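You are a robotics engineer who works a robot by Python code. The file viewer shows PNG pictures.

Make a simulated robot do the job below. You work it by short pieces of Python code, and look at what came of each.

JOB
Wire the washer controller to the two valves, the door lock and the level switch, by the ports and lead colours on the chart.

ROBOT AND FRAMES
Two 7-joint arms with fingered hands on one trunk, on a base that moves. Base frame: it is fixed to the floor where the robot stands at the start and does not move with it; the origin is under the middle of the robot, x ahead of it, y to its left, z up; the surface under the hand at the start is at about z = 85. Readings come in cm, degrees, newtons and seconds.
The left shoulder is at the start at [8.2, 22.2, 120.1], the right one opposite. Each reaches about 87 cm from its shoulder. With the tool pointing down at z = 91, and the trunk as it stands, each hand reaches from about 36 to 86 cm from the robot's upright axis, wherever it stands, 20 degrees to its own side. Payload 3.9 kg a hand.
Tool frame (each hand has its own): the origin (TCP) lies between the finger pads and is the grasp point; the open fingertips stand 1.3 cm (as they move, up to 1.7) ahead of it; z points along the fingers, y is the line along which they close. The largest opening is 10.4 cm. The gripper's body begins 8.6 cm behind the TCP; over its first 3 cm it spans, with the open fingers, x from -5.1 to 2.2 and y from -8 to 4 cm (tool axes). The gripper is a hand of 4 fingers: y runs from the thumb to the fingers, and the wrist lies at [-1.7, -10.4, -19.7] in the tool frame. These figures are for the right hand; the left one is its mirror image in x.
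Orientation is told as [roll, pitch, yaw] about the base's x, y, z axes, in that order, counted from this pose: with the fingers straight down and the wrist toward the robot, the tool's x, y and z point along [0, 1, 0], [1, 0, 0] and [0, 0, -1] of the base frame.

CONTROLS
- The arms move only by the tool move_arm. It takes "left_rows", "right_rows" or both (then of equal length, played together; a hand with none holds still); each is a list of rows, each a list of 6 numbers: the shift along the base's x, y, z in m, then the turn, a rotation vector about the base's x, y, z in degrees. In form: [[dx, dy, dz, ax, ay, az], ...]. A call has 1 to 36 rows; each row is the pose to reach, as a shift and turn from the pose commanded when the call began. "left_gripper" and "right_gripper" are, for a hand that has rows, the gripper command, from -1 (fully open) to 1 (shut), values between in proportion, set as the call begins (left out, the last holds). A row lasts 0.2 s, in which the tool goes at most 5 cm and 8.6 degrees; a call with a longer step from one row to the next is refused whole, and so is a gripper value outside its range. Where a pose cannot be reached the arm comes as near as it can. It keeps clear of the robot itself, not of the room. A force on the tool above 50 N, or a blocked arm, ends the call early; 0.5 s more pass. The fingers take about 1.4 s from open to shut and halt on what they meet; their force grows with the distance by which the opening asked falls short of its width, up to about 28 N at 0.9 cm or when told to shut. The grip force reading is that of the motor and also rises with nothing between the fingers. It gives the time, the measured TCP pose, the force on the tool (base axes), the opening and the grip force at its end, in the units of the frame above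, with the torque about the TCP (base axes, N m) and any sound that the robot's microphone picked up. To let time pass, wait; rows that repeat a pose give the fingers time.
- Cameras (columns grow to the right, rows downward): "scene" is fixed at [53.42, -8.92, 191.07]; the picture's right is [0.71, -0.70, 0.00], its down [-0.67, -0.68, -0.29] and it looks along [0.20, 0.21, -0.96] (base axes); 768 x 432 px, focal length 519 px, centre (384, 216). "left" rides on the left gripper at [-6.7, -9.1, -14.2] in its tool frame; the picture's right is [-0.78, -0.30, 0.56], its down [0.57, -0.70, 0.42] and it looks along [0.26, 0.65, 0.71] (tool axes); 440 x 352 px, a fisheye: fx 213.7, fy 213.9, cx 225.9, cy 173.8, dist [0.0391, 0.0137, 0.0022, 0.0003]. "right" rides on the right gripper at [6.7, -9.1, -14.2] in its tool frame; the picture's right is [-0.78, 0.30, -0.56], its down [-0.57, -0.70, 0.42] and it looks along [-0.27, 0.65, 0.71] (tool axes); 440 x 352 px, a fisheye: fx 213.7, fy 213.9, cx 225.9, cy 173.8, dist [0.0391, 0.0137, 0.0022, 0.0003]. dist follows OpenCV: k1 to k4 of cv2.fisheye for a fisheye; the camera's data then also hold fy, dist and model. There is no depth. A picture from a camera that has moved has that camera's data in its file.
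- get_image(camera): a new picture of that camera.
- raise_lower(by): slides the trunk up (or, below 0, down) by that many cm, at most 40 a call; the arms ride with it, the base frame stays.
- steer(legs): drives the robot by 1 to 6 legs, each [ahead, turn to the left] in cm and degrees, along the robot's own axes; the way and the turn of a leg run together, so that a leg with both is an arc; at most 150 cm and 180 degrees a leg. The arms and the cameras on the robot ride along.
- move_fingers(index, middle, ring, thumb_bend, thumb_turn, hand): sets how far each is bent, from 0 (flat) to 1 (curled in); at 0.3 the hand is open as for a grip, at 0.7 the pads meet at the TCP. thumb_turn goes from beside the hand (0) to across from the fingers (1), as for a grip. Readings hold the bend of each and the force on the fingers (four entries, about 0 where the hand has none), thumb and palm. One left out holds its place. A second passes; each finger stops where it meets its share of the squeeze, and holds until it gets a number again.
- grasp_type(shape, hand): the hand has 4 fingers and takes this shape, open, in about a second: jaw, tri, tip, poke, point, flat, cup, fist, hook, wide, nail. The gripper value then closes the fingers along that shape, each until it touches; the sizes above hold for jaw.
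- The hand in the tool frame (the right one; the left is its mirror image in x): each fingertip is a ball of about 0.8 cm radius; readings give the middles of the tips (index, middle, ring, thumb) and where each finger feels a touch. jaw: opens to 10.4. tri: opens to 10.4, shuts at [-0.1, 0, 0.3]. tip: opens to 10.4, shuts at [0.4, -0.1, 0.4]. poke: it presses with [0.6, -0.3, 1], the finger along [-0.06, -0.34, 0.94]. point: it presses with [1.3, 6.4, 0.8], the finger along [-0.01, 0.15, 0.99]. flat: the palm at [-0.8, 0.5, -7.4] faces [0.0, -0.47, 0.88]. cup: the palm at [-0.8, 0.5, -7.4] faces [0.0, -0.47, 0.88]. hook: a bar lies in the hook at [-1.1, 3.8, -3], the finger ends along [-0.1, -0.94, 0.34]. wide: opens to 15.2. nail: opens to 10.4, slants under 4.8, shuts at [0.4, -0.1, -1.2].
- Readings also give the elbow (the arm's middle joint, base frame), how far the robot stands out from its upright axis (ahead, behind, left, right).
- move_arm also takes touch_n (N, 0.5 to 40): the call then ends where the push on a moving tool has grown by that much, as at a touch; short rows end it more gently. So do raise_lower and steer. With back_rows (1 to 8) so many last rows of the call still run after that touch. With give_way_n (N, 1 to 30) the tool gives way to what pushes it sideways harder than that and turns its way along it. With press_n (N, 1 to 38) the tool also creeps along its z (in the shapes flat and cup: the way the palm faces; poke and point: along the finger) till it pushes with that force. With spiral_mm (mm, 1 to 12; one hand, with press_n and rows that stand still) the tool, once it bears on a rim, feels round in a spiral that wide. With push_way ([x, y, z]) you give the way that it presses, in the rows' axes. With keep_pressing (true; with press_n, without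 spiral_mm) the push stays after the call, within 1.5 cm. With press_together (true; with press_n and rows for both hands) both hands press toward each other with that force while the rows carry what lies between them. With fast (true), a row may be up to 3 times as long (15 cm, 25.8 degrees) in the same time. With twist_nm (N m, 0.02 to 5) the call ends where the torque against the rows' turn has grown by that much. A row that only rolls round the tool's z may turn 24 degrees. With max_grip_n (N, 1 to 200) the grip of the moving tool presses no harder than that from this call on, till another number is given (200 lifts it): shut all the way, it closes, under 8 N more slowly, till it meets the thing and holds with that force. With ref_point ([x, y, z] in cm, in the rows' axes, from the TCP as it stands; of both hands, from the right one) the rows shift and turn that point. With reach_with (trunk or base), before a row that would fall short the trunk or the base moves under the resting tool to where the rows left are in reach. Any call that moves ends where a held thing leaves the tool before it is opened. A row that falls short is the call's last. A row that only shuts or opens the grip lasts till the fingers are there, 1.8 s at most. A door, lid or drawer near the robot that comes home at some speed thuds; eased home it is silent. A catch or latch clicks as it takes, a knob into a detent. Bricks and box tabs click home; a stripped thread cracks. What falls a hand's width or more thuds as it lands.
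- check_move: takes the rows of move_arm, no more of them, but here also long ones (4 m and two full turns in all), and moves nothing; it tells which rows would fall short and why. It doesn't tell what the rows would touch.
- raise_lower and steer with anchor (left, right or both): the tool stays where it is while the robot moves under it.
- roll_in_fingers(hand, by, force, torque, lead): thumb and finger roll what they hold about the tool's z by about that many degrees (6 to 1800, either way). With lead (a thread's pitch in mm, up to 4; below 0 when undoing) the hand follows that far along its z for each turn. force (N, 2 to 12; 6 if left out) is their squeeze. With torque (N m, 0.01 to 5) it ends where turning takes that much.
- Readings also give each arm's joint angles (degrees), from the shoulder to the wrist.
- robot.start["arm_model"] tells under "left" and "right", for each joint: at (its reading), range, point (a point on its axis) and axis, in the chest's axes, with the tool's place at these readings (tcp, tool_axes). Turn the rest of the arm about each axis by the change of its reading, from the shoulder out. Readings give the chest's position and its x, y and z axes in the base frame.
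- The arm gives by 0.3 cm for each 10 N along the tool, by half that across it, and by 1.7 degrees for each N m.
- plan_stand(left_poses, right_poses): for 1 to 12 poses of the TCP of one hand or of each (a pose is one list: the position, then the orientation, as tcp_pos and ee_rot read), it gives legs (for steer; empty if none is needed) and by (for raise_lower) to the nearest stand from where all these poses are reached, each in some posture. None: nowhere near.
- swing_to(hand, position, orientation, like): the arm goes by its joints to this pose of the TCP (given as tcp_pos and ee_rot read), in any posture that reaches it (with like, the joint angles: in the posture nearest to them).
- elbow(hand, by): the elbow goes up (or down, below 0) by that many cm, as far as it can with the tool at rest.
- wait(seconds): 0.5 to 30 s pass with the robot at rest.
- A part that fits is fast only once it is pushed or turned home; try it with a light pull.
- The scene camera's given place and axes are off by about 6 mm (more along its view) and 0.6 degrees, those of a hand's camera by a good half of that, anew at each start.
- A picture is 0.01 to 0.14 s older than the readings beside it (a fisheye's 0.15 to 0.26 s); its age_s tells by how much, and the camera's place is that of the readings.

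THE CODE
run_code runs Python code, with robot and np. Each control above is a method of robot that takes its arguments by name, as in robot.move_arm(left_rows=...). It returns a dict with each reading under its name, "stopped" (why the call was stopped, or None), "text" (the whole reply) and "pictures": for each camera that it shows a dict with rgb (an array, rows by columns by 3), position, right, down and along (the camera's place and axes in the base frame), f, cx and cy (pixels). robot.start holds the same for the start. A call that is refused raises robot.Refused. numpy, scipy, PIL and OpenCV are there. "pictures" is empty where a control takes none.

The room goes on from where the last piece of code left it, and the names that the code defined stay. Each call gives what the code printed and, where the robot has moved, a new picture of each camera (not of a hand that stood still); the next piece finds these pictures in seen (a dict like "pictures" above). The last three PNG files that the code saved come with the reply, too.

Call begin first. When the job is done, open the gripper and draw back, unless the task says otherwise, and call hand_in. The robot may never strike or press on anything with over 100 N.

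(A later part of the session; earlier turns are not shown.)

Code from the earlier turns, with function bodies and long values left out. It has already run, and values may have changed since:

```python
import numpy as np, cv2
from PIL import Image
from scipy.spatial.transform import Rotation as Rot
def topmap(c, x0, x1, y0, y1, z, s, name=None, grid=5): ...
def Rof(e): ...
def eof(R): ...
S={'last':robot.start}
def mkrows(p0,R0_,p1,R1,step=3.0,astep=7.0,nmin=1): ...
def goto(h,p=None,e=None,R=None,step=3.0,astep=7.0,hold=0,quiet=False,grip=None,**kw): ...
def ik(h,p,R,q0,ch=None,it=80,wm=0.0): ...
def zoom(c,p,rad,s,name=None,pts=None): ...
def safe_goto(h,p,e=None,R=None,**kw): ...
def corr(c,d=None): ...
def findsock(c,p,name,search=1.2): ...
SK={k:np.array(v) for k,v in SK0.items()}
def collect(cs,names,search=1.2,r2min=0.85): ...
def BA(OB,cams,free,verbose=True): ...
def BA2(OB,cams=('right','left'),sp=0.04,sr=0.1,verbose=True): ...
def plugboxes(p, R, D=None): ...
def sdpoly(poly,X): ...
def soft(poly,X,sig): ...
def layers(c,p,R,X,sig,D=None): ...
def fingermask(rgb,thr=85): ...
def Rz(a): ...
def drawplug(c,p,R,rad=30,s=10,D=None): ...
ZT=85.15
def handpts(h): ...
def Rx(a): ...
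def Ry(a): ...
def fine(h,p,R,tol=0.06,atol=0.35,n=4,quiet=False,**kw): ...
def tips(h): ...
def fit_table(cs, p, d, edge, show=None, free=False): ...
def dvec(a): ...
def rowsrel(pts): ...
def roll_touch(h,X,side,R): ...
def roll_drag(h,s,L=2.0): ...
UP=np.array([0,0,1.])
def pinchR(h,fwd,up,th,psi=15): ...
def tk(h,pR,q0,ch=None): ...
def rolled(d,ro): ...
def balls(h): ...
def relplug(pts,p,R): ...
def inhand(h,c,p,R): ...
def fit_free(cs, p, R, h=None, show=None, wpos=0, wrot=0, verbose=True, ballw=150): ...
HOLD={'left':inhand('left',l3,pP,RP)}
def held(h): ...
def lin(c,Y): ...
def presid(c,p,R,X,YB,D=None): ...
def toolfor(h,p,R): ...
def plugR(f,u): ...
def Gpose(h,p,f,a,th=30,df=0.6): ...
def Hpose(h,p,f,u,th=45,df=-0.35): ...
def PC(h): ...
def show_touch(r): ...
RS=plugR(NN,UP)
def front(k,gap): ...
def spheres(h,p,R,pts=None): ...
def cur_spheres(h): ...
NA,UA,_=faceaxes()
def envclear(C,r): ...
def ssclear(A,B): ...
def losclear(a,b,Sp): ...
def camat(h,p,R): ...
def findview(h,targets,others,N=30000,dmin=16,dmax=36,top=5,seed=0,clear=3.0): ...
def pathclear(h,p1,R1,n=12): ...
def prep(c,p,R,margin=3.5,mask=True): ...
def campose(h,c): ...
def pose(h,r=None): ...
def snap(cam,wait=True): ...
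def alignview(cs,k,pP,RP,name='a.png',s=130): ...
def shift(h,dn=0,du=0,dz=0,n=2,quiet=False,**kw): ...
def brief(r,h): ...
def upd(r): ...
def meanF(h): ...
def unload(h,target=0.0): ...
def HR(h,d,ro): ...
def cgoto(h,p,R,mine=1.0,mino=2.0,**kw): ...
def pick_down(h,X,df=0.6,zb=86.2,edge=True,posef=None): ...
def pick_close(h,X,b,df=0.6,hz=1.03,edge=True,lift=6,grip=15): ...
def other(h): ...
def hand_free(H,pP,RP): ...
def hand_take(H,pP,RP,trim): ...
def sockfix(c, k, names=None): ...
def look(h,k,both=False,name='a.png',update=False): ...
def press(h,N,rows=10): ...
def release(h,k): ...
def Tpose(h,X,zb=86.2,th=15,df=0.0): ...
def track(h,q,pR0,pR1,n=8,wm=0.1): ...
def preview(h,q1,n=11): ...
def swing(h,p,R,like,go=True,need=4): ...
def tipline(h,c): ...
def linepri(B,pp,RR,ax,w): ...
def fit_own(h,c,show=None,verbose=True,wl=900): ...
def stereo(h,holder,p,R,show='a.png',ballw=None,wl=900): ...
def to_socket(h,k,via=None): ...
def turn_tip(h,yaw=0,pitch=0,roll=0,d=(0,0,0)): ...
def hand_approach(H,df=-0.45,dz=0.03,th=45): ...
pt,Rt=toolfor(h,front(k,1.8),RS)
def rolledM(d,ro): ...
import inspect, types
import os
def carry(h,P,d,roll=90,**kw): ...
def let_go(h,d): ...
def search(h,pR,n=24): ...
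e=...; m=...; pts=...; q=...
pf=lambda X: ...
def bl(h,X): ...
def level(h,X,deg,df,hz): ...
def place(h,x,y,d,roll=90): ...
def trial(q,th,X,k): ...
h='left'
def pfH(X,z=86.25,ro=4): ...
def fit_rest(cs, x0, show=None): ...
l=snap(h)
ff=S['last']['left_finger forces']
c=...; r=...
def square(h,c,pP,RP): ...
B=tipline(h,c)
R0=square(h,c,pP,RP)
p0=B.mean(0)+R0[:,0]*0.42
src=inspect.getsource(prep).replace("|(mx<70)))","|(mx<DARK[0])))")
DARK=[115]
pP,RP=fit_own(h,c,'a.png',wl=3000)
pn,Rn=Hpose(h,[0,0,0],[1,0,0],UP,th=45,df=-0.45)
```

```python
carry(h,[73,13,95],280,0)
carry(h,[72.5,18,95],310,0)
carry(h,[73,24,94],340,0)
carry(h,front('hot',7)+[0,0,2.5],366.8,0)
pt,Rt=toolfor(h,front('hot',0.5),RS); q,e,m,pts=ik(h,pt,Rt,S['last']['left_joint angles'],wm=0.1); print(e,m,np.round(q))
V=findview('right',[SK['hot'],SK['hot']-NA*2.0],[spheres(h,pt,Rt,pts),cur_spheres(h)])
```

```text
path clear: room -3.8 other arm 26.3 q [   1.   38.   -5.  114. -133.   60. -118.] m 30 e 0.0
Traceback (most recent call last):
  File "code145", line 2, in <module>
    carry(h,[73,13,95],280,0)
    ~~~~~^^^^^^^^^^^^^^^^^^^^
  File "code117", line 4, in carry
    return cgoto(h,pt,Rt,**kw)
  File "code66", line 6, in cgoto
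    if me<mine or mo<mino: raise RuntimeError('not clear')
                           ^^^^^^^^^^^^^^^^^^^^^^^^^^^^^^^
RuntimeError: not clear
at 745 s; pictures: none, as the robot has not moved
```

```python
q=np.array(S['last']['left_joint angles']); prev=pose(h)
def worst(h,pR,pts):
    C,r=spheres(h,*pR,pts); cl=[envclear(C[i:i+1],r[i:i+1]) for i in range(len(r))]; i=int(np.argmin(cl)); return 'room %.1f (sphere %d/%d at %s r%.1f)'%(cl[i],i,len(r),np.round(C[i]),r[i])
for wm in (0,0.1):
  q=np.array(S['last']['left_joint angles']); prev=pose(h)
  for P_,d,pit in (([73,13,97],255,15),([72,16,97],280,12),([72,19,97],310,8),([73,24,95],340,4),(front('hot',7)+[0,0,2.5],366.8,0)):
    pR=toolfor(h,P_,Rz(d)@Ry(pit)); q,e,m,pts=track(h,q,prev,pR,wm=wm); prev=pR
    print(wm,d,'e%.1f m%.0f'%(e,m),np.round(q).astype(int).tolist(),np.round(pts[3]).astype(int).tolist(),worst(h,pR,pts))
```

```text
0 255 e5.2 m0 [14, 41, -7, 106, -123, 73, -145] [37, 40, 103] room 8.5 (sphere 9/29 at [76. 19. 99.] r1.6)
0 280 e0.0 m25 [4, 40, -1, 119, -138, 74, -118] [32, 41, 102] room 9.8 (sphere 8/29 at [73. 21. 99.] r1.6)
0 310 e0.0 m2 [-1, 33, -1, 130, -162, 84, -89] [29, 38, 100] room 10.3 (sphere 1/29 at [73. 22. 98.] r1.1)
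0 340 e0.2 m0 [14, 58, -24, 127, -164, 94, -36] [36, 46, 109] room 8.6 (sphere 9/29 at [67. 28. 95.] r1.6)
0 366.8 e0.1 m0 [31, 56, -44, 113, -164, 107, -5] [42, 44, 111] room 4.6 (sphere 9/29 at [68. 28. 91.] r1.6)
0.1 255 e5.1 m0 [22, 59, -23, 105, -110, 58, -136] [38, 46, 111] room 8.5 (sphere 9/29 at [76. 19. 99.] r1.6)
0.1 280 e0.0 m25 [27, 79, -36, 119, -123, 49, -90] [37, 50, 120] room 9.8 (sphere 8/29 at [73. 21. 99.] r1.6)
0.1 310 e0.0 m16 [32, 81, -41, 128, -142, 68, -46] [38, 49, 121] room 10.3 (sphere 1/29 at [73. 22. 98.] r1.1)
0.1 340 e0.0 m15 [54, 77, -68, 125, -146, 85, -9] [43, 47, 123] room 8.6 (sphere 9/29 at [67. 28. 95.] r1.6)
0.1 366.8 e0.0 m18 [81, 62, -102, 109, -133, 89, 25] [51, 41, 127] room 4.6 (sphere 9/29 at [68. 28. 91.] r1.6)
at 745 s; pictures: none, as the robot has not moved
```

```python
for P_,d,pit in (([73,13,97],275,14),([72,19,97],310,8),([73,24,95],340,4),(front('hot',7)+[0,0,2.5],366.8,0)):
    pt,Rt=toolfor(h,P_,Rz(d)@Ry(pit)); r=safe_goto(h,pt,R=Rt,step=1.2,astep=4)
    if r is None or r['stopped']: break
    print('   elbow',r['left_elbow'])
```

```text
left t 750.3 stop  pos [73.22, 14.23, 97.01] rot [51.5, -9.0, 20.5] F [0.5, 0.5, -0.2] open 0.64 ff [28.7, 0.0, 0.0, 0.0, 28.7, 0.1] q [89.0, 29.0, -96.6, 83.8, -131.6, 115.4, -104.5]
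   elbow [58.09, 24.53, 126.2]
NOT OK [71.49433891 19.93725836 97.02505284] None left hand would fall short: row 7, 8, 9, 10, 11, 12, 13 (row 7: joint 3, 6 at its end (1 is at the shoulder); short by 0.1 cm and 3.0 degrees; the last pose is in reach with the trunk moved by -10.0 cm; with reach_with the robot looks for a place from which the rows are in reach)
left fingertips at the last pose, as now bent (base frame): [[71.6, 21.1, 96.9], [74.6, 16.1, 94.1], [75.5, 14.5, 95.0], [70.2, 19.1, 97.1]]
at 750 s; pictures: scene, left
```

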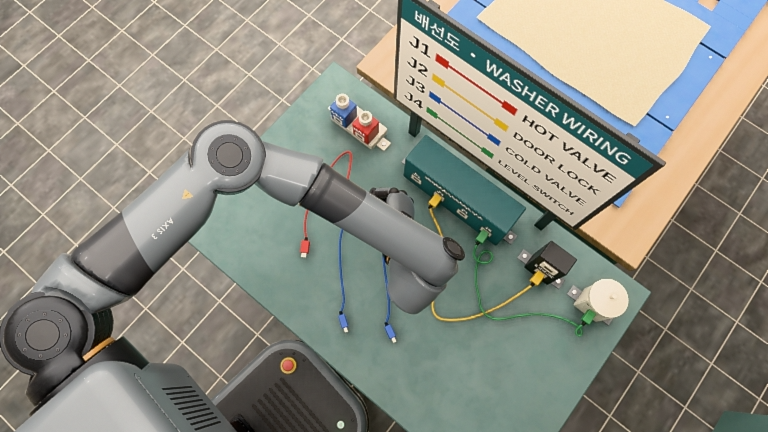

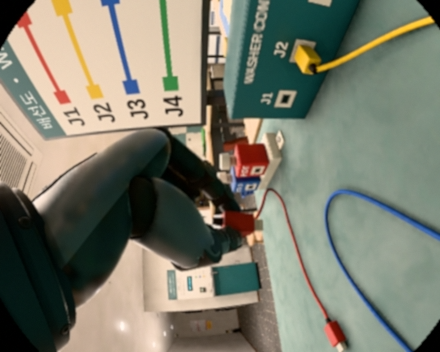

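```python
print('last text:',S['last']['text'][:900])
pt,Rt=toolfor(h,[73,13,97],Rz(275)@Ry(14)); print('target',np.round(pt,1),np.round(eof(Rt),1))
pt,Rt=toolfor(h,[72,19,97],Rz(310)@Ry(8)); print('target2',np.round(pt,1),np.round(eof(Rt),1))
print('Rz275',np.round(Rz(275),2).tolist(),'Ry14',np.round(Ry(14),2).tolist())
pP,RP=held(h); print('held',np.round(pP,1),np.round(Rot.from_matrix(RP).as_euler('ZYX',degrees=True),1))
print(np.round(HOLD[h][0],2),np.round(HOLD[h][1],2))
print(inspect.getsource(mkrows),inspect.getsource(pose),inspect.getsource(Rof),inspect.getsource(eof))
l=snap(h); zoom(corr(l),pP,50,9,'a.png')
```

```text
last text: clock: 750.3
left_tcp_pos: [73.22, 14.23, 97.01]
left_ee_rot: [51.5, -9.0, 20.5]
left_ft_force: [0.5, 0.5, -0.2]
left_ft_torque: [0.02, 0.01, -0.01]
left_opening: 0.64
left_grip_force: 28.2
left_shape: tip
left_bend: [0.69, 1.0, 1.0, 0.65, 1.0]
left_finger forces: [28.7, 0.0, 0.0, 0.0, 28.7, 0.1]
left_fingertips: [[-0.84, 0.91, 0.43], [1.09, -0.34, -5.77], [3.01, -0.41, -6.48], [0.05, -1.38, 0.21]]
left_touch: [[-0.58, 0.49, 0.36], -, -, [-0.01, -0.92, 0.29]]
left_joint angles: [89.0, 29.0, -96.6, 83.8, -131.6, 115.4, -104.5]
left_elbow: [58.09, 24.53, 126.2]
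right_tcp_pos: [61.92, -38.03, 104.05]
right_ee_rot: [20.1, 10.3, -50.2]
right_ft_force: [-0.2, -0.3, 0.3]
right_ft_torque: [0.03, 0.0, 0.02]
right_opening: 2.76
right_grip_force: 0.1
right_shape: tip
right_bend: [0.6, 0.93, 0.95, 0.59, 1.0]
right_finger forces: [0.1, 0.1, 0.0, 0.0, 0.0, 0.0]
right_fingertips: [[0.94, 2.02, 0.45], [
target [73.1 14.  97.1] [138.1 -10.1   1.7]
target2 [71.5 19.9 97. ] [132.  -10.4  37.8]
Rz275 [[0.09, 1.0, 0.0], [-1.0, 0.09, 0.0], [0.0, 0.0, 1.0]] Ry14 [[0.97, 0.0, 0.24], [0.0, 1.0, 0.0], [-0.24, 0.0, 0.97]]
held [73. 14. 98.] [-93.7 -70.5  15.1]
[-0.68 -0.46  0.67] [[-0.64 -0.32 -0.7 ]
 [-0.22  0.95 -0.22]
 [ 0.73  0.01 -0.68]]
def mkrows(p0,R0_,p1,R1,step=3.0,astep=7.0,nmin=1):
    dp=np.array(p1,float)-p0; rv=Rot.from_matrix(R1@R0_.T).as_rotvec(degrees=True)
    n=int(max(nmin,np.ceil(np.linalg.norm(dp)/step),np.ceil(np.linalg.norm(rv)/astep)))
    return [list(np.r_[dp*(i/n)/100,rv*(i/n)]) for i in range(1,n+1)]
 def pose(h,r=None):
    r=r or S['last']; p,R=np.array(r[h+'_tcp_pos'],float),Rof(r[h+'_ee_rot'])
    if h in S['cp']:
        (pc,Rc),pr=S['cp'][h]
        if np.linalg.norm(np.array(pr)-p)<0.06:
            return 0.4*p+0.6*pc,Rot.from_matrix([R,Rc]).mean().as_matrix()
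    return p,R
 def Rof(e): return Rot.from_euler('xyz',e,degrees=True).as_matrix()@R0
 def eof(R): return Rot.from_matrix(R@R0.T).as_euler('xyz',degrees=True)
at 751 s; pictures: scene, a.png
```

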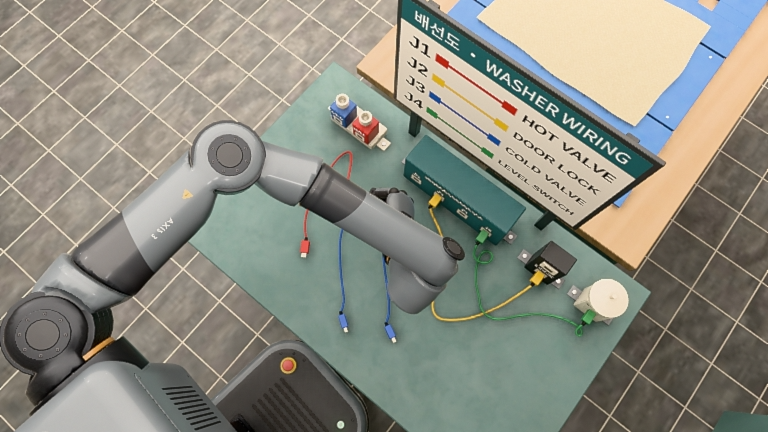

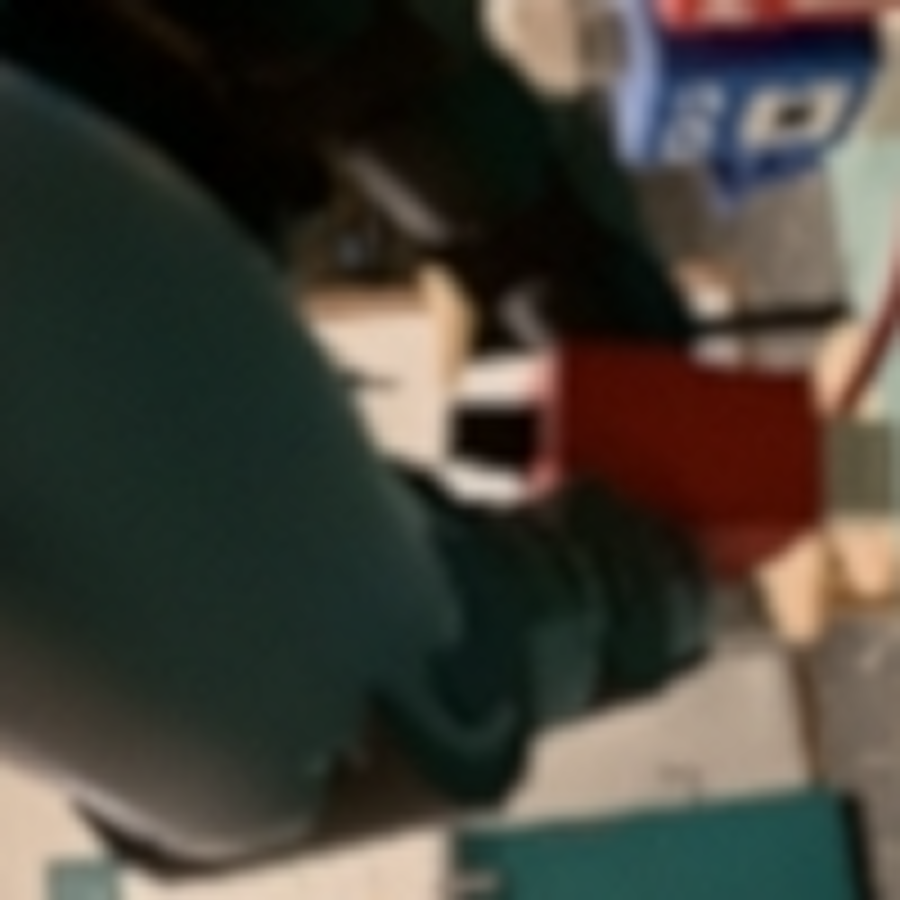

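```python
R0=np.array([[0,1,0],[1,0,0],[0,0,-1.]]); S['cp']={}
import builtins
used={}
def names(co):
    s=set(co.co_names)
    for k in co.co_consts:
        if isinstance(k,types.CodeType): s|=names(k)
    return s
import dis
def gl(co):
    s={i.argval for i in dis.get_instructions(co) if i.opname=='LOAD_GLOBAL'}
    for k in co.co_consts:
        if isinstance(k,types.CodeType): s|=gl(k)
    return s
for k_,v_ in list(globals().items()):
    if isinstance(v_,types.FunctionType) and v_.__globals__ is globals():
        for n_ in gl(v_.__code__):
            if n_ in globals() and not callable(globals()[n_]) and not isinstance(globals()[n_],types.ModuleType): used.setdefault(n_,[]).append(k_)
print({k_:v_[:4] for k_,v_ in used.items()})
pP,RP=held(h); print('held',np.round(pP,1),np.round(Rot.from_matrix(RP).as_euler('ZYX',degrees=True),1))
pt,Rt=toolfor(h,[73,13,97],Rz(275)@Ry(14)); print('target',np.round(pt,1),np.round(eof(Rt),1))
print(envclear(*cur_spheres(h)))
```

```text
{'R0': ['Rof', 'eof'], 'S': ['pose', 'snap', 'chest', 'preview'], 'robot': ['goto', 'chk', 'snap', 'safe_goto'], 'IM': ['snap', 'BA2'], 'AM': ['fk', 'ik', 'bestik', 'search'], 'rng': ['bestik', 'search'], 'HE': ['corr', 'BA', 'BA2'], 'YAW': ['faceaxes', 'findview', 'look'], 'SK': ['collect', 'BA', 'BA2', 'front'], 'ALLS': ['BA2', 'sockfix'], 'DIM': ['plugboxes', 'layers', 'un', 'fit_table'], 'CORN': ['plugboxes'], 'FACES': ['layers', 'drawplug'], 'DARK': ['prep'], 'SIG': ['prep', 'presid'], 'ZT': ['un', 'fit_table', 'roll_touch', 'pick_down'], 'views': ['vv'], 'UP': ['rolled', 'alignview', 'shift', 'look'], 'HOLD': ['held', 'toolfor', 'fit_own', 'look'], 'GAM': ['lin'], 'NN': ['front'], 'HS': ['spheres'], 'UA': ['envclear', 'alignview', 'shift', 'look'], 'BOXES': ['envclear'], 'NA': ['envclear',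 'alignview', 'shift', 'look'], 'CT': ['camat', 'findview'], 'MT': ['campose'], 'RS': ['to_socket'], 'TH': ['pfH']}
held [72.9 14.2 96. ] [ 132.9   79.2 -146.1]
target [73.1 14.  97.1] [-31.9   9.4  20.9]
8.730250232207677
at 751 s; pictures: none, as the robot has not moved
```

```python
for P_,d,pit in (([73,13,97],275,14),([72,19,97],310,8),([73,24,95],340,4),(front('hot',7)+[0,0,2.5],366.8,0)):
    pt,Rt=toolfor(h,P_,Rz(d)@Ry(pit)); r=cgoto(h,pt,Rt,step=1.2,astep=4)
    if r['stopped']: break
    print('   want',np.round(eof(Rt),1),'elbow',r['left_elbow'])
    assert np.degrees(np.linalg.norm(Rot.from_matrix(pose(h)[1]@Rt.T).as_rotvec()))<3
```

```text
path clear: room 8.9 other arm 25.0 q [  63.   82.  -74.  116. -120.   40.  -83.] m 28 e 0.0
left t 755.6 stop  pos [72.99, 14.06, 97.34] rot [-31.9, 9.2, 21.3] F [0.1, 0.6, 0.0] open 0.64 ff [29.6, 0.1, 0.1, 0.1, 29.6, 0.0] q [70.1, 82.8, -82.3, 116.8, -120.7, 38.8, -78.6]
   want [-31.9   9.4  20.9] elbow [42.69, 47.21, 128.35]
path clear: room 9.9 other arm 42.1 q [  64.   87.  -77.  129. -140.   61.  -33.] m 15 e 0.0
left t 757.8 stop  pos [71.51, 19.94, 97.07] rot [-38.2, 11.2, 54.6] F [-0.6, -0.5, -0.2] open 0.64 ff [29.6, 0.0, 0.0, 0.0, 29.6, 0.1] q [62.6, 86.5, -75.5, 128.7, -140.1, 60.4, -33.3]
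   want [-37.8  11.   54.9] elbow [40.38, 48.42, 127.93]
path clear: room 8.6 other arm 42.3 q [  59.   78.  -74.  125. -145.   83.   -7.] m 19 e 0.0
left t 759.9 stop  pos [72.12, 24.43, 94.7] rot [-41.2, 12.1, 84.3] F [0.7, -0.1, 1.0] open 0.24 ff [30.2, 0.0, 0.0, 0.1, 30.3, 0.0] q [60.9, 77.5, -75.9, 124.8, -144.5, 83.2, -6.3]
   want [-41.7  12.   84.1] elbow [43.45, 47.34, 124.96]
path clear: room 4.6 other arm 41.7 q [  57.   64.  -75.  111. -146.   99.   13.] m 16 e 0.0
left t 761.9 stop  pos [73.3, 27.77, 91.44] rot [-45.8, 12.7, 110.1] F [0.4, 0.1, 0.5] open 0.21 ff [30.5, 0.0, 0.0, 0.0, 30.6, 0.1] q [57.2, 64.3, -74.5, 111.1, -145.9, 99.2, 13.1]
   want [-45.7  13.  110. ] elbow [47.29, 43.78, 119.93]
at 762 s; pictures: scene, left
```

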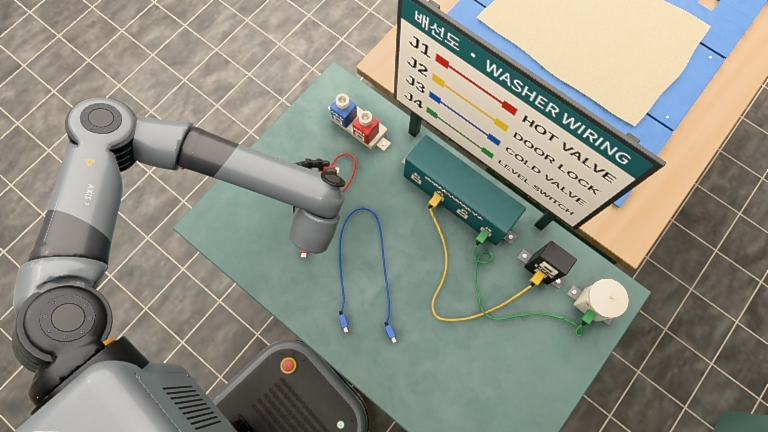

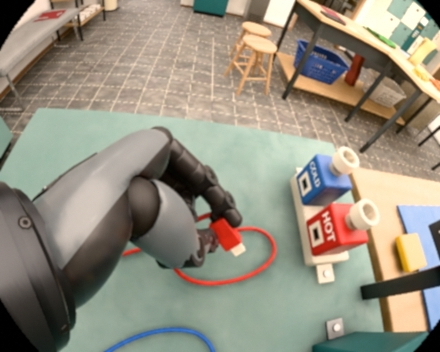

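```python
l=snap(h); pP,RP=held(h); zoom(corr(l),pP,45,10,'a.png'); print(S['last']['left_fingertips'],S['last']['left_touch'],S['last']['left_bend'],S['last']['left_opening'])
sc=snap('scene',False); topmap(sc,60,88,15,42,88,35,'b.png')
```

```text
[[-0.75, -0.11, 0.12], [1.09, -0.34, -5.77], [3.01, -0.41, -6.48], [1.84, -0.64, -0.19]] [[-0.31, 0.14, -0.19], None, None, [1.14, -0.71, -0.52]] [0.73, 1.0, 1.0, 0.66, 1.0] 0.21
at 762 s; pictures: scene, a.png, b.png
```

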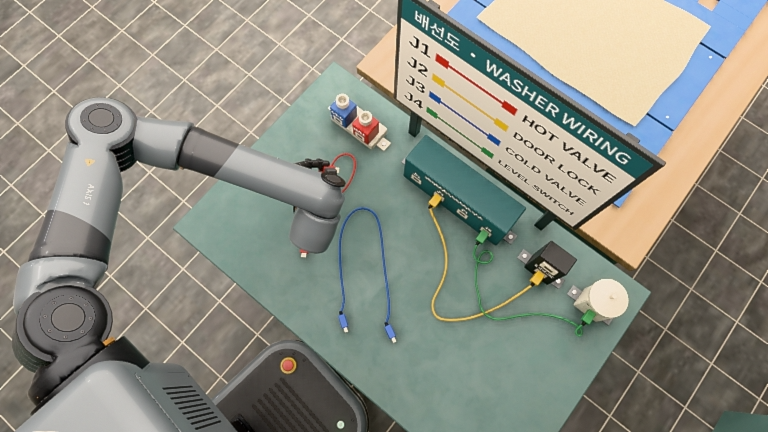

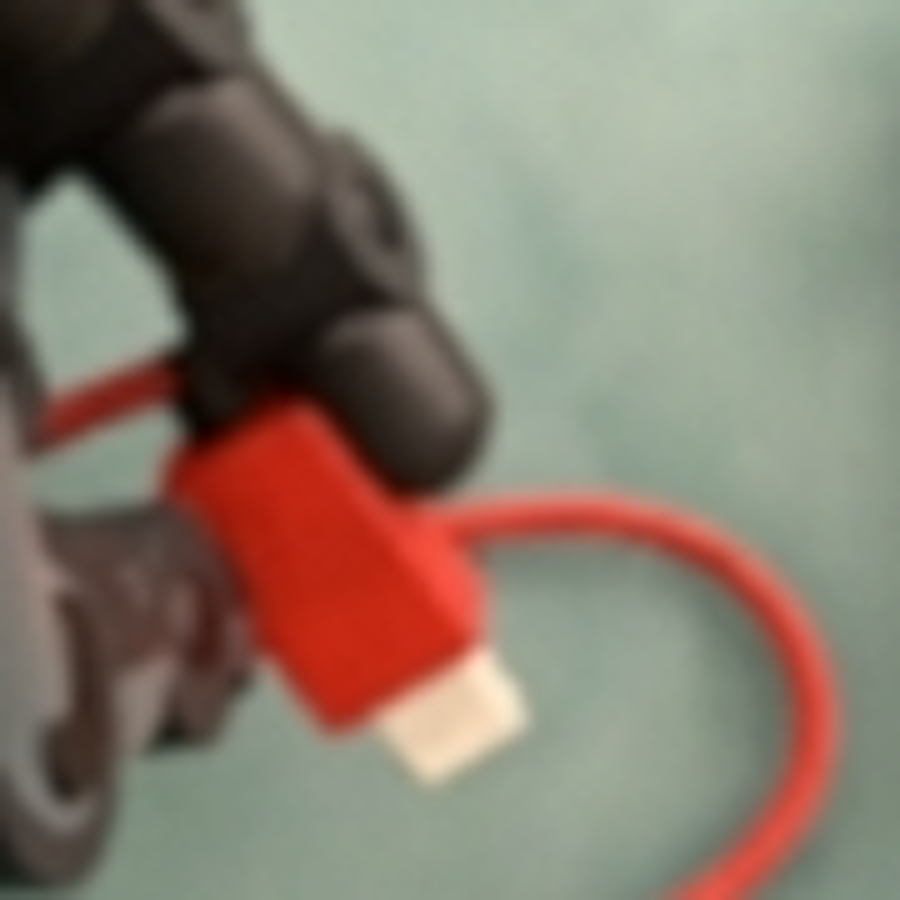

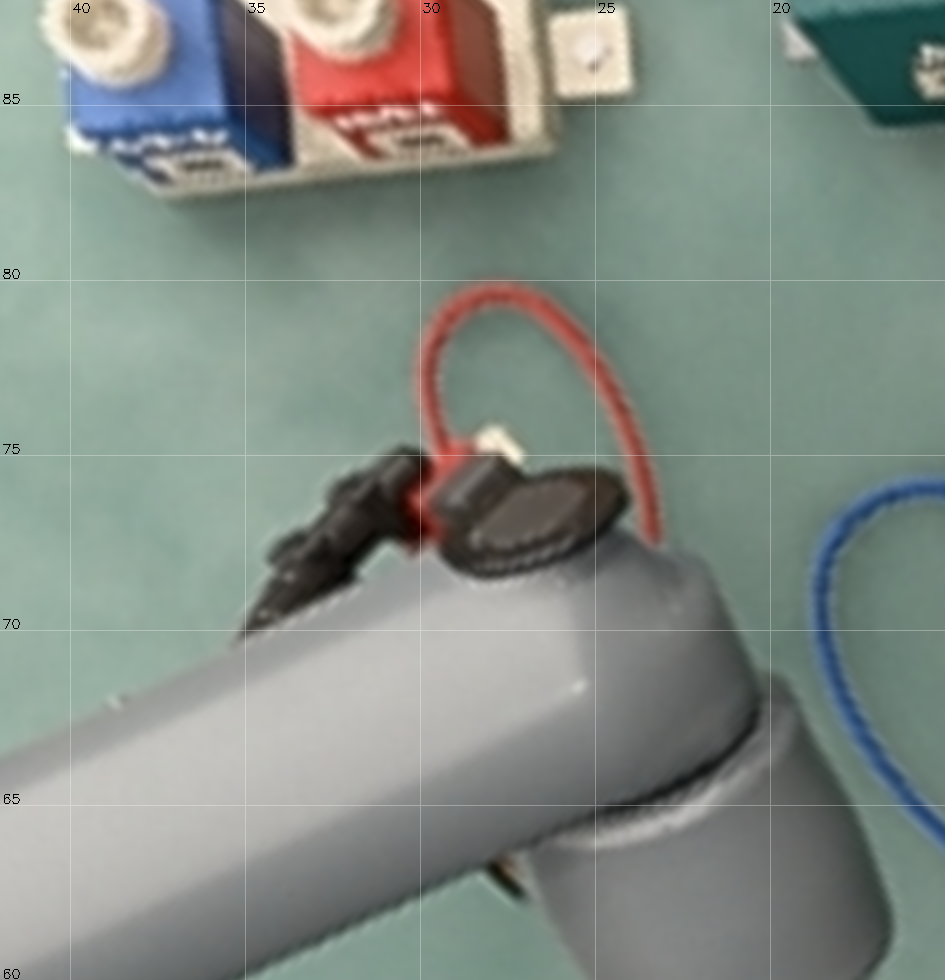

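```python
pt,Rt=toolfor(h,[75.5,26.3,87.6],Rz(6.8)@Ry(10)); cgoto(h,pt,Rt,mine=0.3,step=0.8,astep=3,touch_n=4)
for g in (18,10):
    r=upd(robot.move_arm(left_rows=[[0]*6]*8,left_gripper=1,max_grip_n=g)); print(g,r['left_opening'],r['left_finger forces'],r['left_fingertips'],r['stopped'])
l=snap(h); pP,RP=held(h); zoom(corr(l),pP,45,10,'a.png')
```

```text
path clear: room 1.5 other arm 41.4 q [  57.   58.  -74.  100. -140.   97.    5.] m 18 e 0.0
left t 764.5 stop  pos [74.67, 26.28, 87.83] rot [-35.9, 10.6, 111.9] F [-0.5, -0.7, 0.4] open 0.2 ff [30.9, 0.0, 0.0, 0.1, 31.0, 0.0] q [57.4, 57.7, -74.2, 99.6, -139.9, 97.2, 4.6]
18 0.01 [25.8, 0.0, 0.1, 0.0, 25.8, 0.0] [[-0.75, -0.04, 0.3], [1.09, -0.34, -5.77], [3.01, -0.41, -6.48], [1.64, -0.81, 0.01]] None
10 0.01 [15.6, 0.1, 0.1, 0.0, 15.5, 0.0] [[-0.71, 0.5, 0.49], [1.09, -0.34, -5.77], [3.01, -0.41, -6.48], [1.1, -1.24, 0.23]] None
at 768 s; pictures: scene, left, a.png
```

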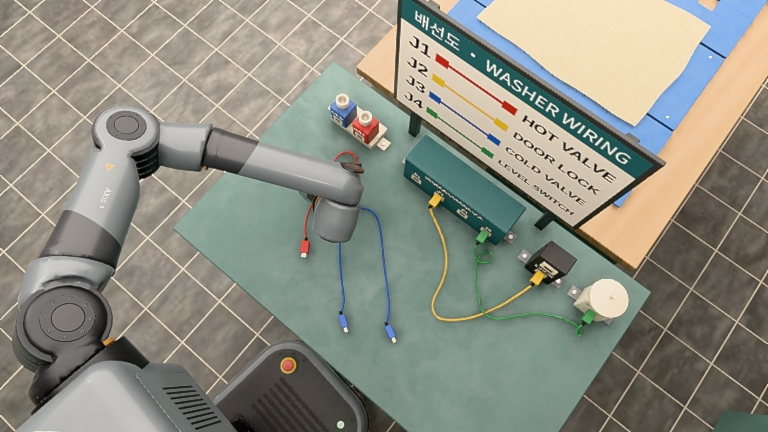

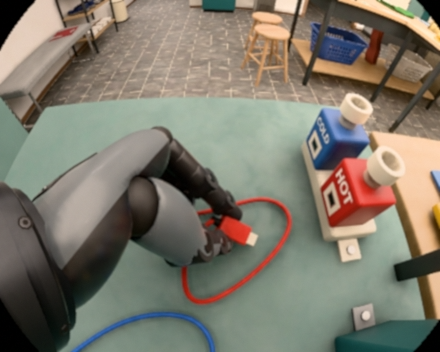

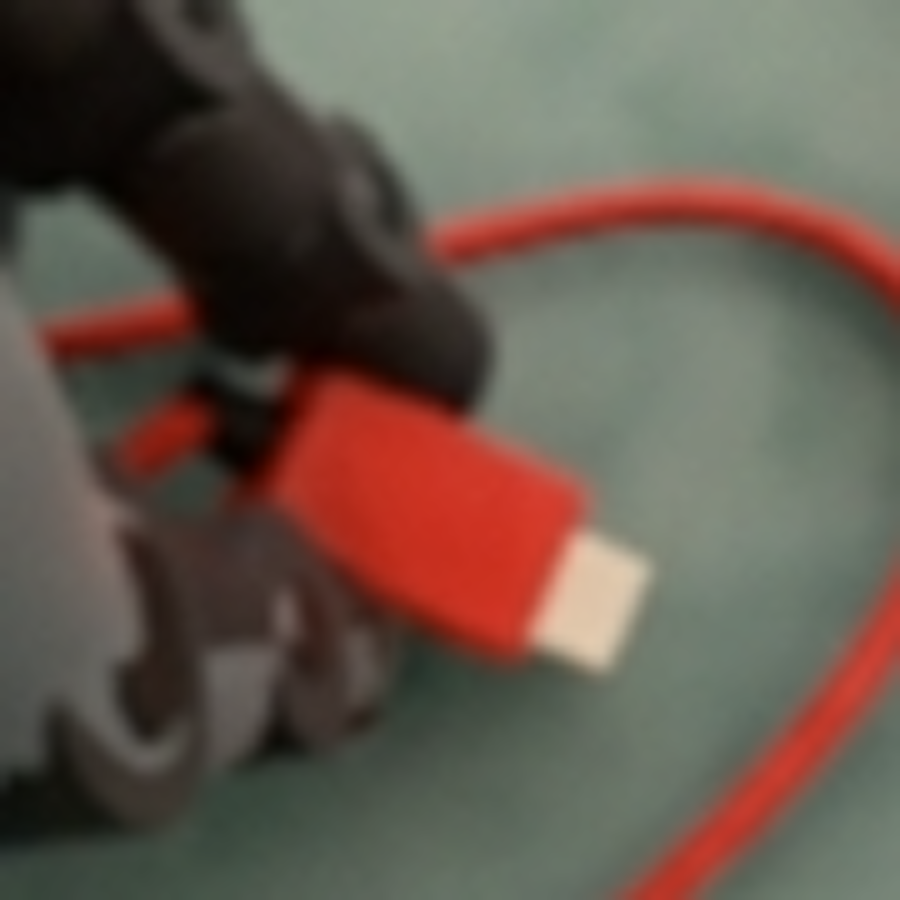

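```python
for g in (9,7):
    r=upd(robot.move_arm(left_rows=[[0]*6]*10,left_gripper=1,max_grip_n=g)); print(g,r['left_opening'],r['left_finger forces'],r['left_fingertips'],r['stopped'])
l=snap(h); pP,RP=held(h); zoom(corr(l),pP,45,10,'a.png')
```

```text
9 0.01 [13.0, 0.1, 0.1, 0.0, 13.0, 0.1] [[-0.71, 0.5, 0.49], [1.09, -0.34, -5.77], [3.01, -0.41, -6.48], [1.39, -1.18, 0.18]] None
7 0.01 [13.3, 0.1, 0.0, 0.0, 13.5, 0.1] [[-0.71, 0.18, 0.33], [1.09, -0.34, -5.77], [3.01, -0.41, -6.48], [1.32, -1.38, 0.25]] None
at 773 s; pictures: scene, a.png
```

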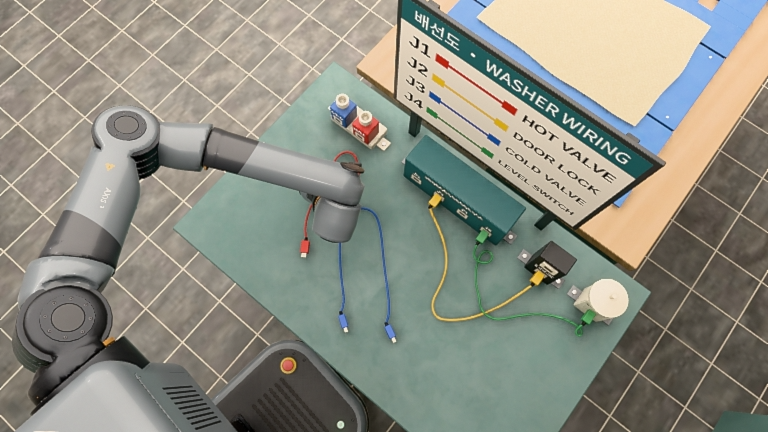

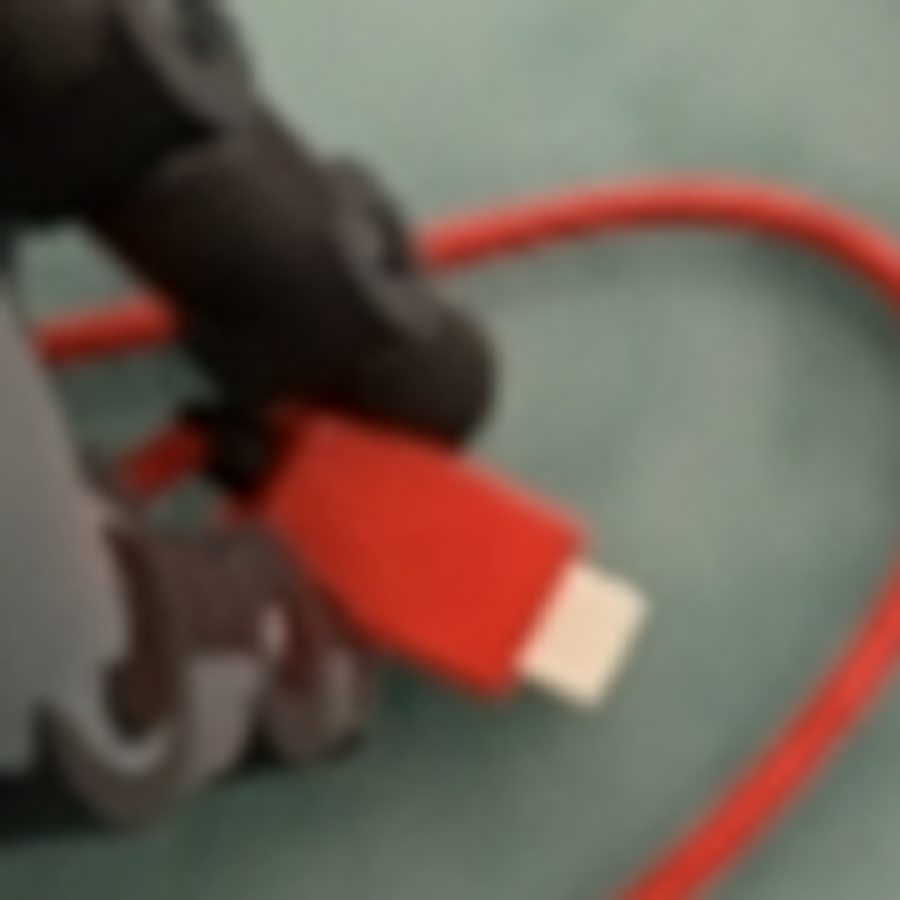

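```python
pP,RP=held(h); Rq=square(h,l,pP,RP); B=tipline(h,l)
best=None
for pit in (0,15,-15):
    HOLD[h]=inhand(h,l,B.mean(0)+Rq[:,0]*0.45,Rq@Ry(pit)); pP,RP=fit_own(h,l,'t%d.png'%pit,wl=2000); print(np.round(pP,2),np.round(Rot.from_matrix(RP).as_euler('ZYX',degrees=True),1))
    if best is None: best=(pP,RP)
Image.fromarray(np.hstack([np.array(Image.open('t%d.png'%p_)) for p_ in (0,15,-15)])).save('a.png')
for p_ in (0,15,-15): os.remove('t%d.png'%p_)
HOLD[h]=inhand(h,l,*best)
```

```text
own fit: moved [ 0.1  -0.05  0.03] turned [-0.   1.  -0.4] tip moved [ 0.1  -0.06 -0.01] tips [[-0.56, 1.32, -0.04], [-0.54, -1.24, -0.04]]
[75.2  25.65 87.31] [-15.7  20.   19.7]
own fit: moved [ 0.09 -0.05  0.06] turned [  0.  -13.5  -0.4] tip moved [ 0.03 -0.06  0.57] tips [[-0.56, 1.32, -0.04], [-0.54, -1.24, -0.04]]
[75.2  25.65 87.31] [-15.5  20.5  19.7]
own fit: moved [ 0.11 -0.05  0.  ] turned [-0.1 15.6 -0.4] tip moved [ 0.03 -0.06 -0.59] tips [[-0.56, 1.32, -0.03], [-0.54, -1.24, -0.04]]
[75.2  25.65 87.31] [-15.8  19.7  19.6]
at 773 s; pictures: a.png
```

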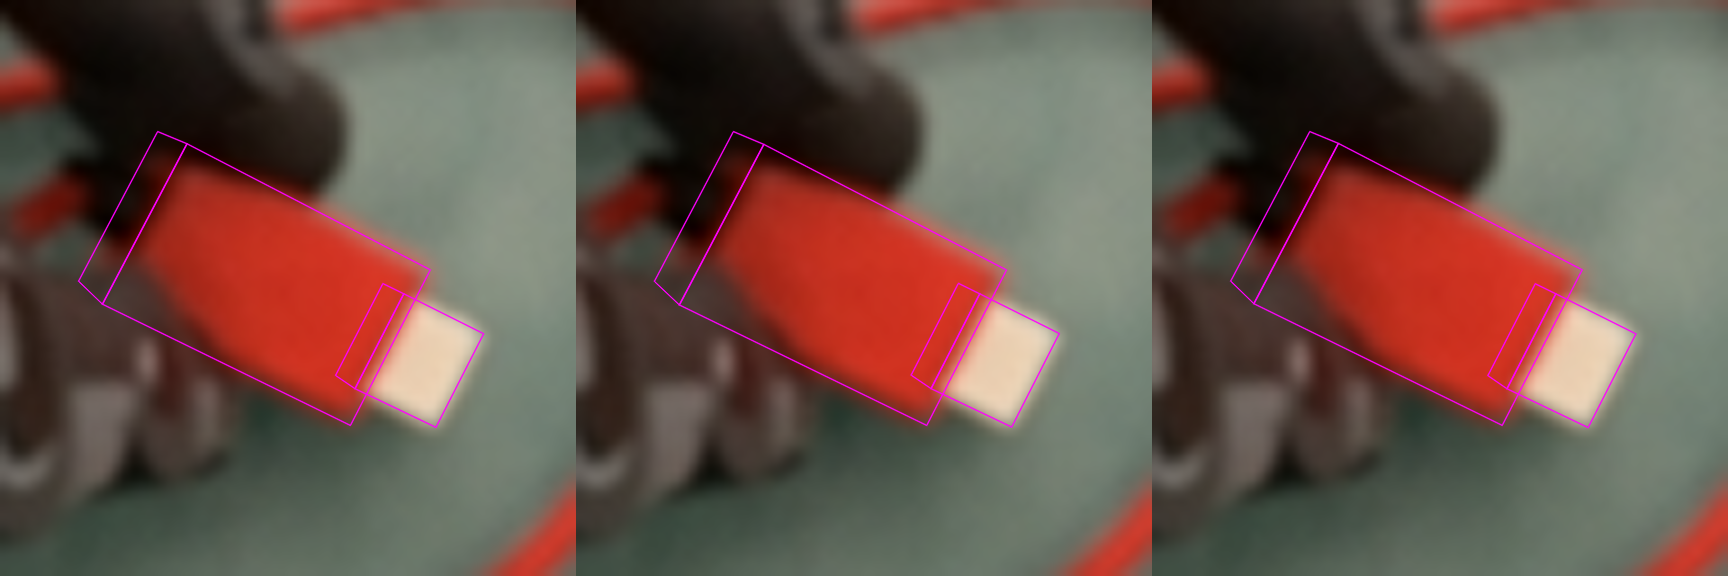

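```python
Rw=Rz(-8)@Ry(14)@Rx(8)
pt,Rt=toolfor(h,[75.2,25.8,87.2],Rw); cgoto(h,pt,Rt,mine=0.0,step=0.5,astep=3)
pt,Rt=toolfor(h,[75.2,25.8,85.95],Rw); print(robot.check_move(left_rows=mkrows(*pose(h),pt,Rt,1,3))['text'])
r=goto(h,pt,R=Rt,step=0.1,touch_n=2); print(np.round(held(h)[0],2),np.round(balls(h)[:,2]-ZT,2))
r=upd(robot.move_arm(left_rows=[[0,0,0.0005,0,0,0]]*2+[[0,0,0.002,0,0,0]]*4,left_gripper=0.5,max_grip_n=15)); brief(r,h); print(r['left_fingertips'])
l=snap(h); zoom(corr(l),held(h)[0],45,10,'a.png')
```

```text
path clear: room 0.9 other arm 41.4 q [  53.   61.  -68.  100. -133.   92.   14.] m 23 e 0.0
left t 774.6 stop  pos [74.42, 26.54, 87.31] rot [-33.4, 23.2, 123.4] F [-0.4, -0.5, -0.6] open 0.01 ff [13.3, 0.0, 0.0, 0.1, 13.4, 0.0] q [52.9, 60.7, -68.1, 99.6, -133.6, 91.3, 13.5]
every row is in reach
left fingertips at the last pose, as now bent (base frame): [[74.9, 27.1, 86.2], [70.3, 25.4, 90.2], [68.8, 24.0, 89.9], [74.5, 24.6, 86.0]]
left t 777.3 stop  pos [74.39, 26.48, 86.31] rot [-33.4, 22.9, 123.9] F [-0.2, -0.5, 0.3] open 0.01 ff [10.2, 0.0, 0.0, 0.0, 10.2, 0.1] q [52.2, 59.8, -68.7, 98.6, -134.4, 90.7, 14.3]
[75.24 25.72 86.06] [0.85 0.96]
left t 780.8 stop  pos [74.32, 26.4, 86.52] rot [-33.2, 22.9, 124.0] F [-0.3, 1.6, 2.3] open 2.49 ff [3.6, 0.0, 0.0, 0.0, 0.0, 0.1] q [52.5, 59.9, -68.5, 98.6, -134.1, 91.1, 14.0]
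[[-0.77, 2.02, 0.4], [1.12, -0.39, -4.54], [3.05, -0.76, -5.52], [0.02, -2.24, 0.31]]
at 781 s; pictures: scene, left, a.png
```

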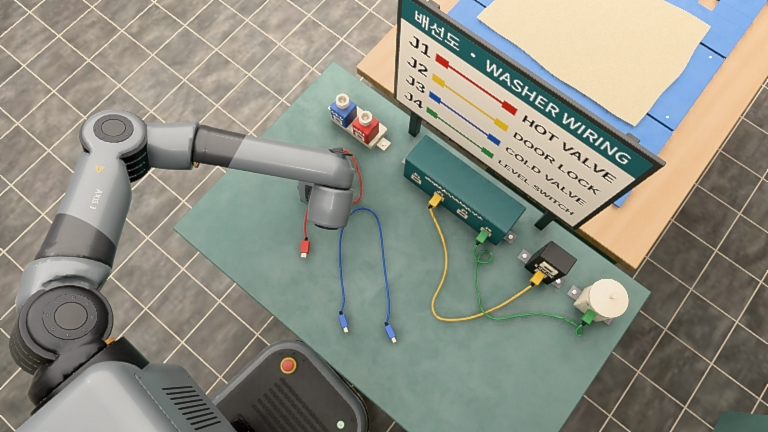

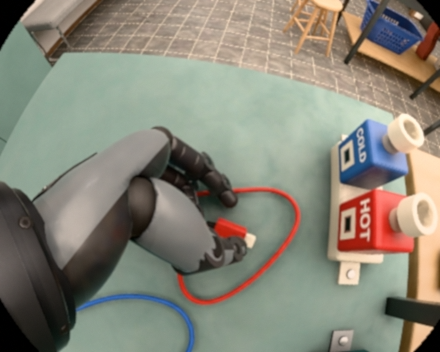

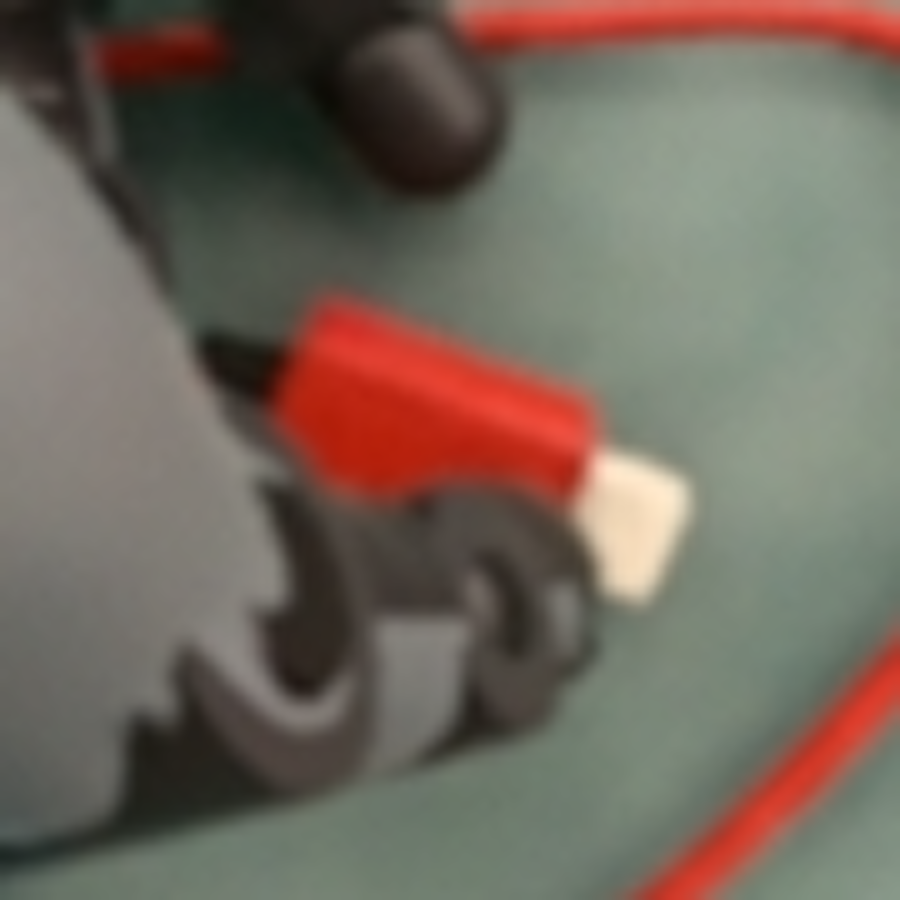

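```python
p0,Rc=pose(h)
goto(h,p0+[0,0,2.0],R=Rc,step=0.5)
pH,RH=Hpose(h,[74,25.6,91],dvec(-8),UP,th=35,df=-0.45); cgoto(h,pH,RH,step=1,astep=4)
l=snap(h); zoom(corr(l),np.array([75.2,25.4,86]),45,10,'a.png')
```

```text
left t 782.5 stop  pos [74.4, 26.51, 88.41] rot [-33.1, 23.0, 123.9] F [-0.7, 0.5, -1.0] open 2.35 ff [0.0, 0.0, 0.0, 0.0, 0.0, 0.0] q [53.4, 61.4, -67.5, 100.5, -132.5, 92.5, 13.5]
path clear: room 2.2 other arm 41.7 q [  59.   68.  -74.  113. -140.   92.   -7.] m 23 e 0.0
left t 784.4 stop  pos [73.0, 25.79, 91.14] rot [-33.8, 9.7, 96.2] F [-0.6, 0.4, 0.6] open 2.35 ff [0.0, 0.0, 0.0, 0.0, 0.0, 0.1] q [58.7, 68.1, -74.0, 112.9, -139.7, 91.7, -6.9]
at 785 s; pictures: scene, left, a.png
```

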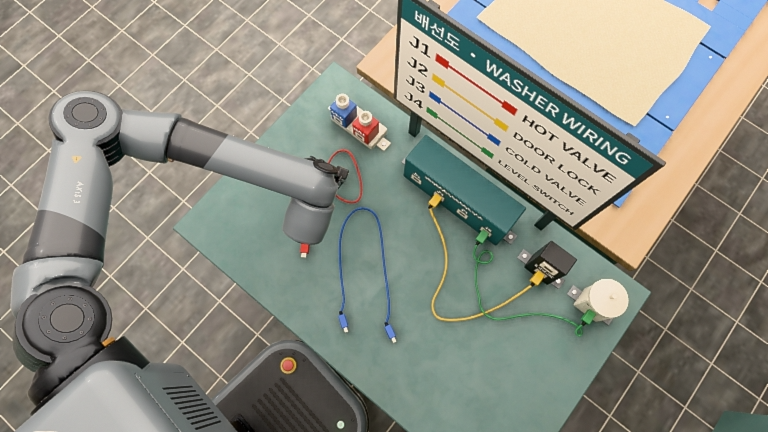

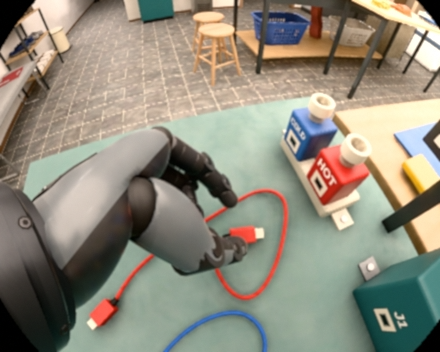

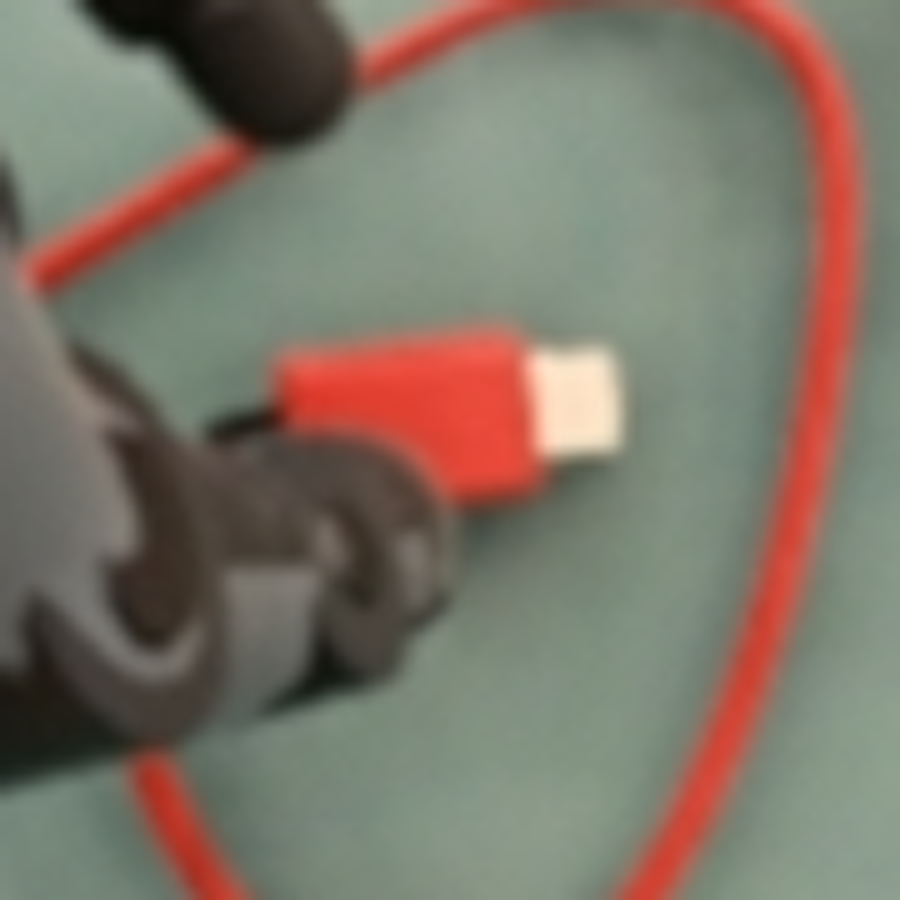

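```python
pH,RH=Hpose(h,[72,24.8,90],dvec(-8),UP,th=35,df=-0.45); cgoto(h,pH,RH,step=1,astep=4,mine=0.5)
l=snap(h); ims=[]; DARK[0]=90
for ro in (0,35,80):
    x5,pP,RP=fit_rest([corr(l)],[75.2,25.4,-5,3,ro],'t.png'); ims.append(np.array(Image.open('t.png')))
os.remove('t.png'); Image.fromarray(np.hstack(ims)).save('a.png'); zoom(corr(l),pP,45,10,'b.png')
```

```text
path clear: room 3.9 other arm 41.9 q [  57.   67.  -75.  115. -141.   93.   -4.] m 22 e 0.0
left t 785.9 stop  pos [71.16, 24.9, 90.04] rot [-33.8, 9.7, 96.3] F [-0.5, 0.8, 0.3] open 2.35 ff [0.1, 0.0, 0.1, 0.0, 0.0, 0.1] q [57.4, 67.1, -75.1, 115.3, -141.4, 93.3, -3.7]
rest fit [74.9  25.82 -3.45 -1.82 10.53] z 85.94 rms 6.6
rest fit [74.87 25.88 -4.17 -0.14 25.97] z 86.05 rms 6.8
rest fit [74.99 25.59  6.03 30.3  97.12] z 86.7 rms 17.2
at 786 s; pictures: scene, left, a.png, b.png
```

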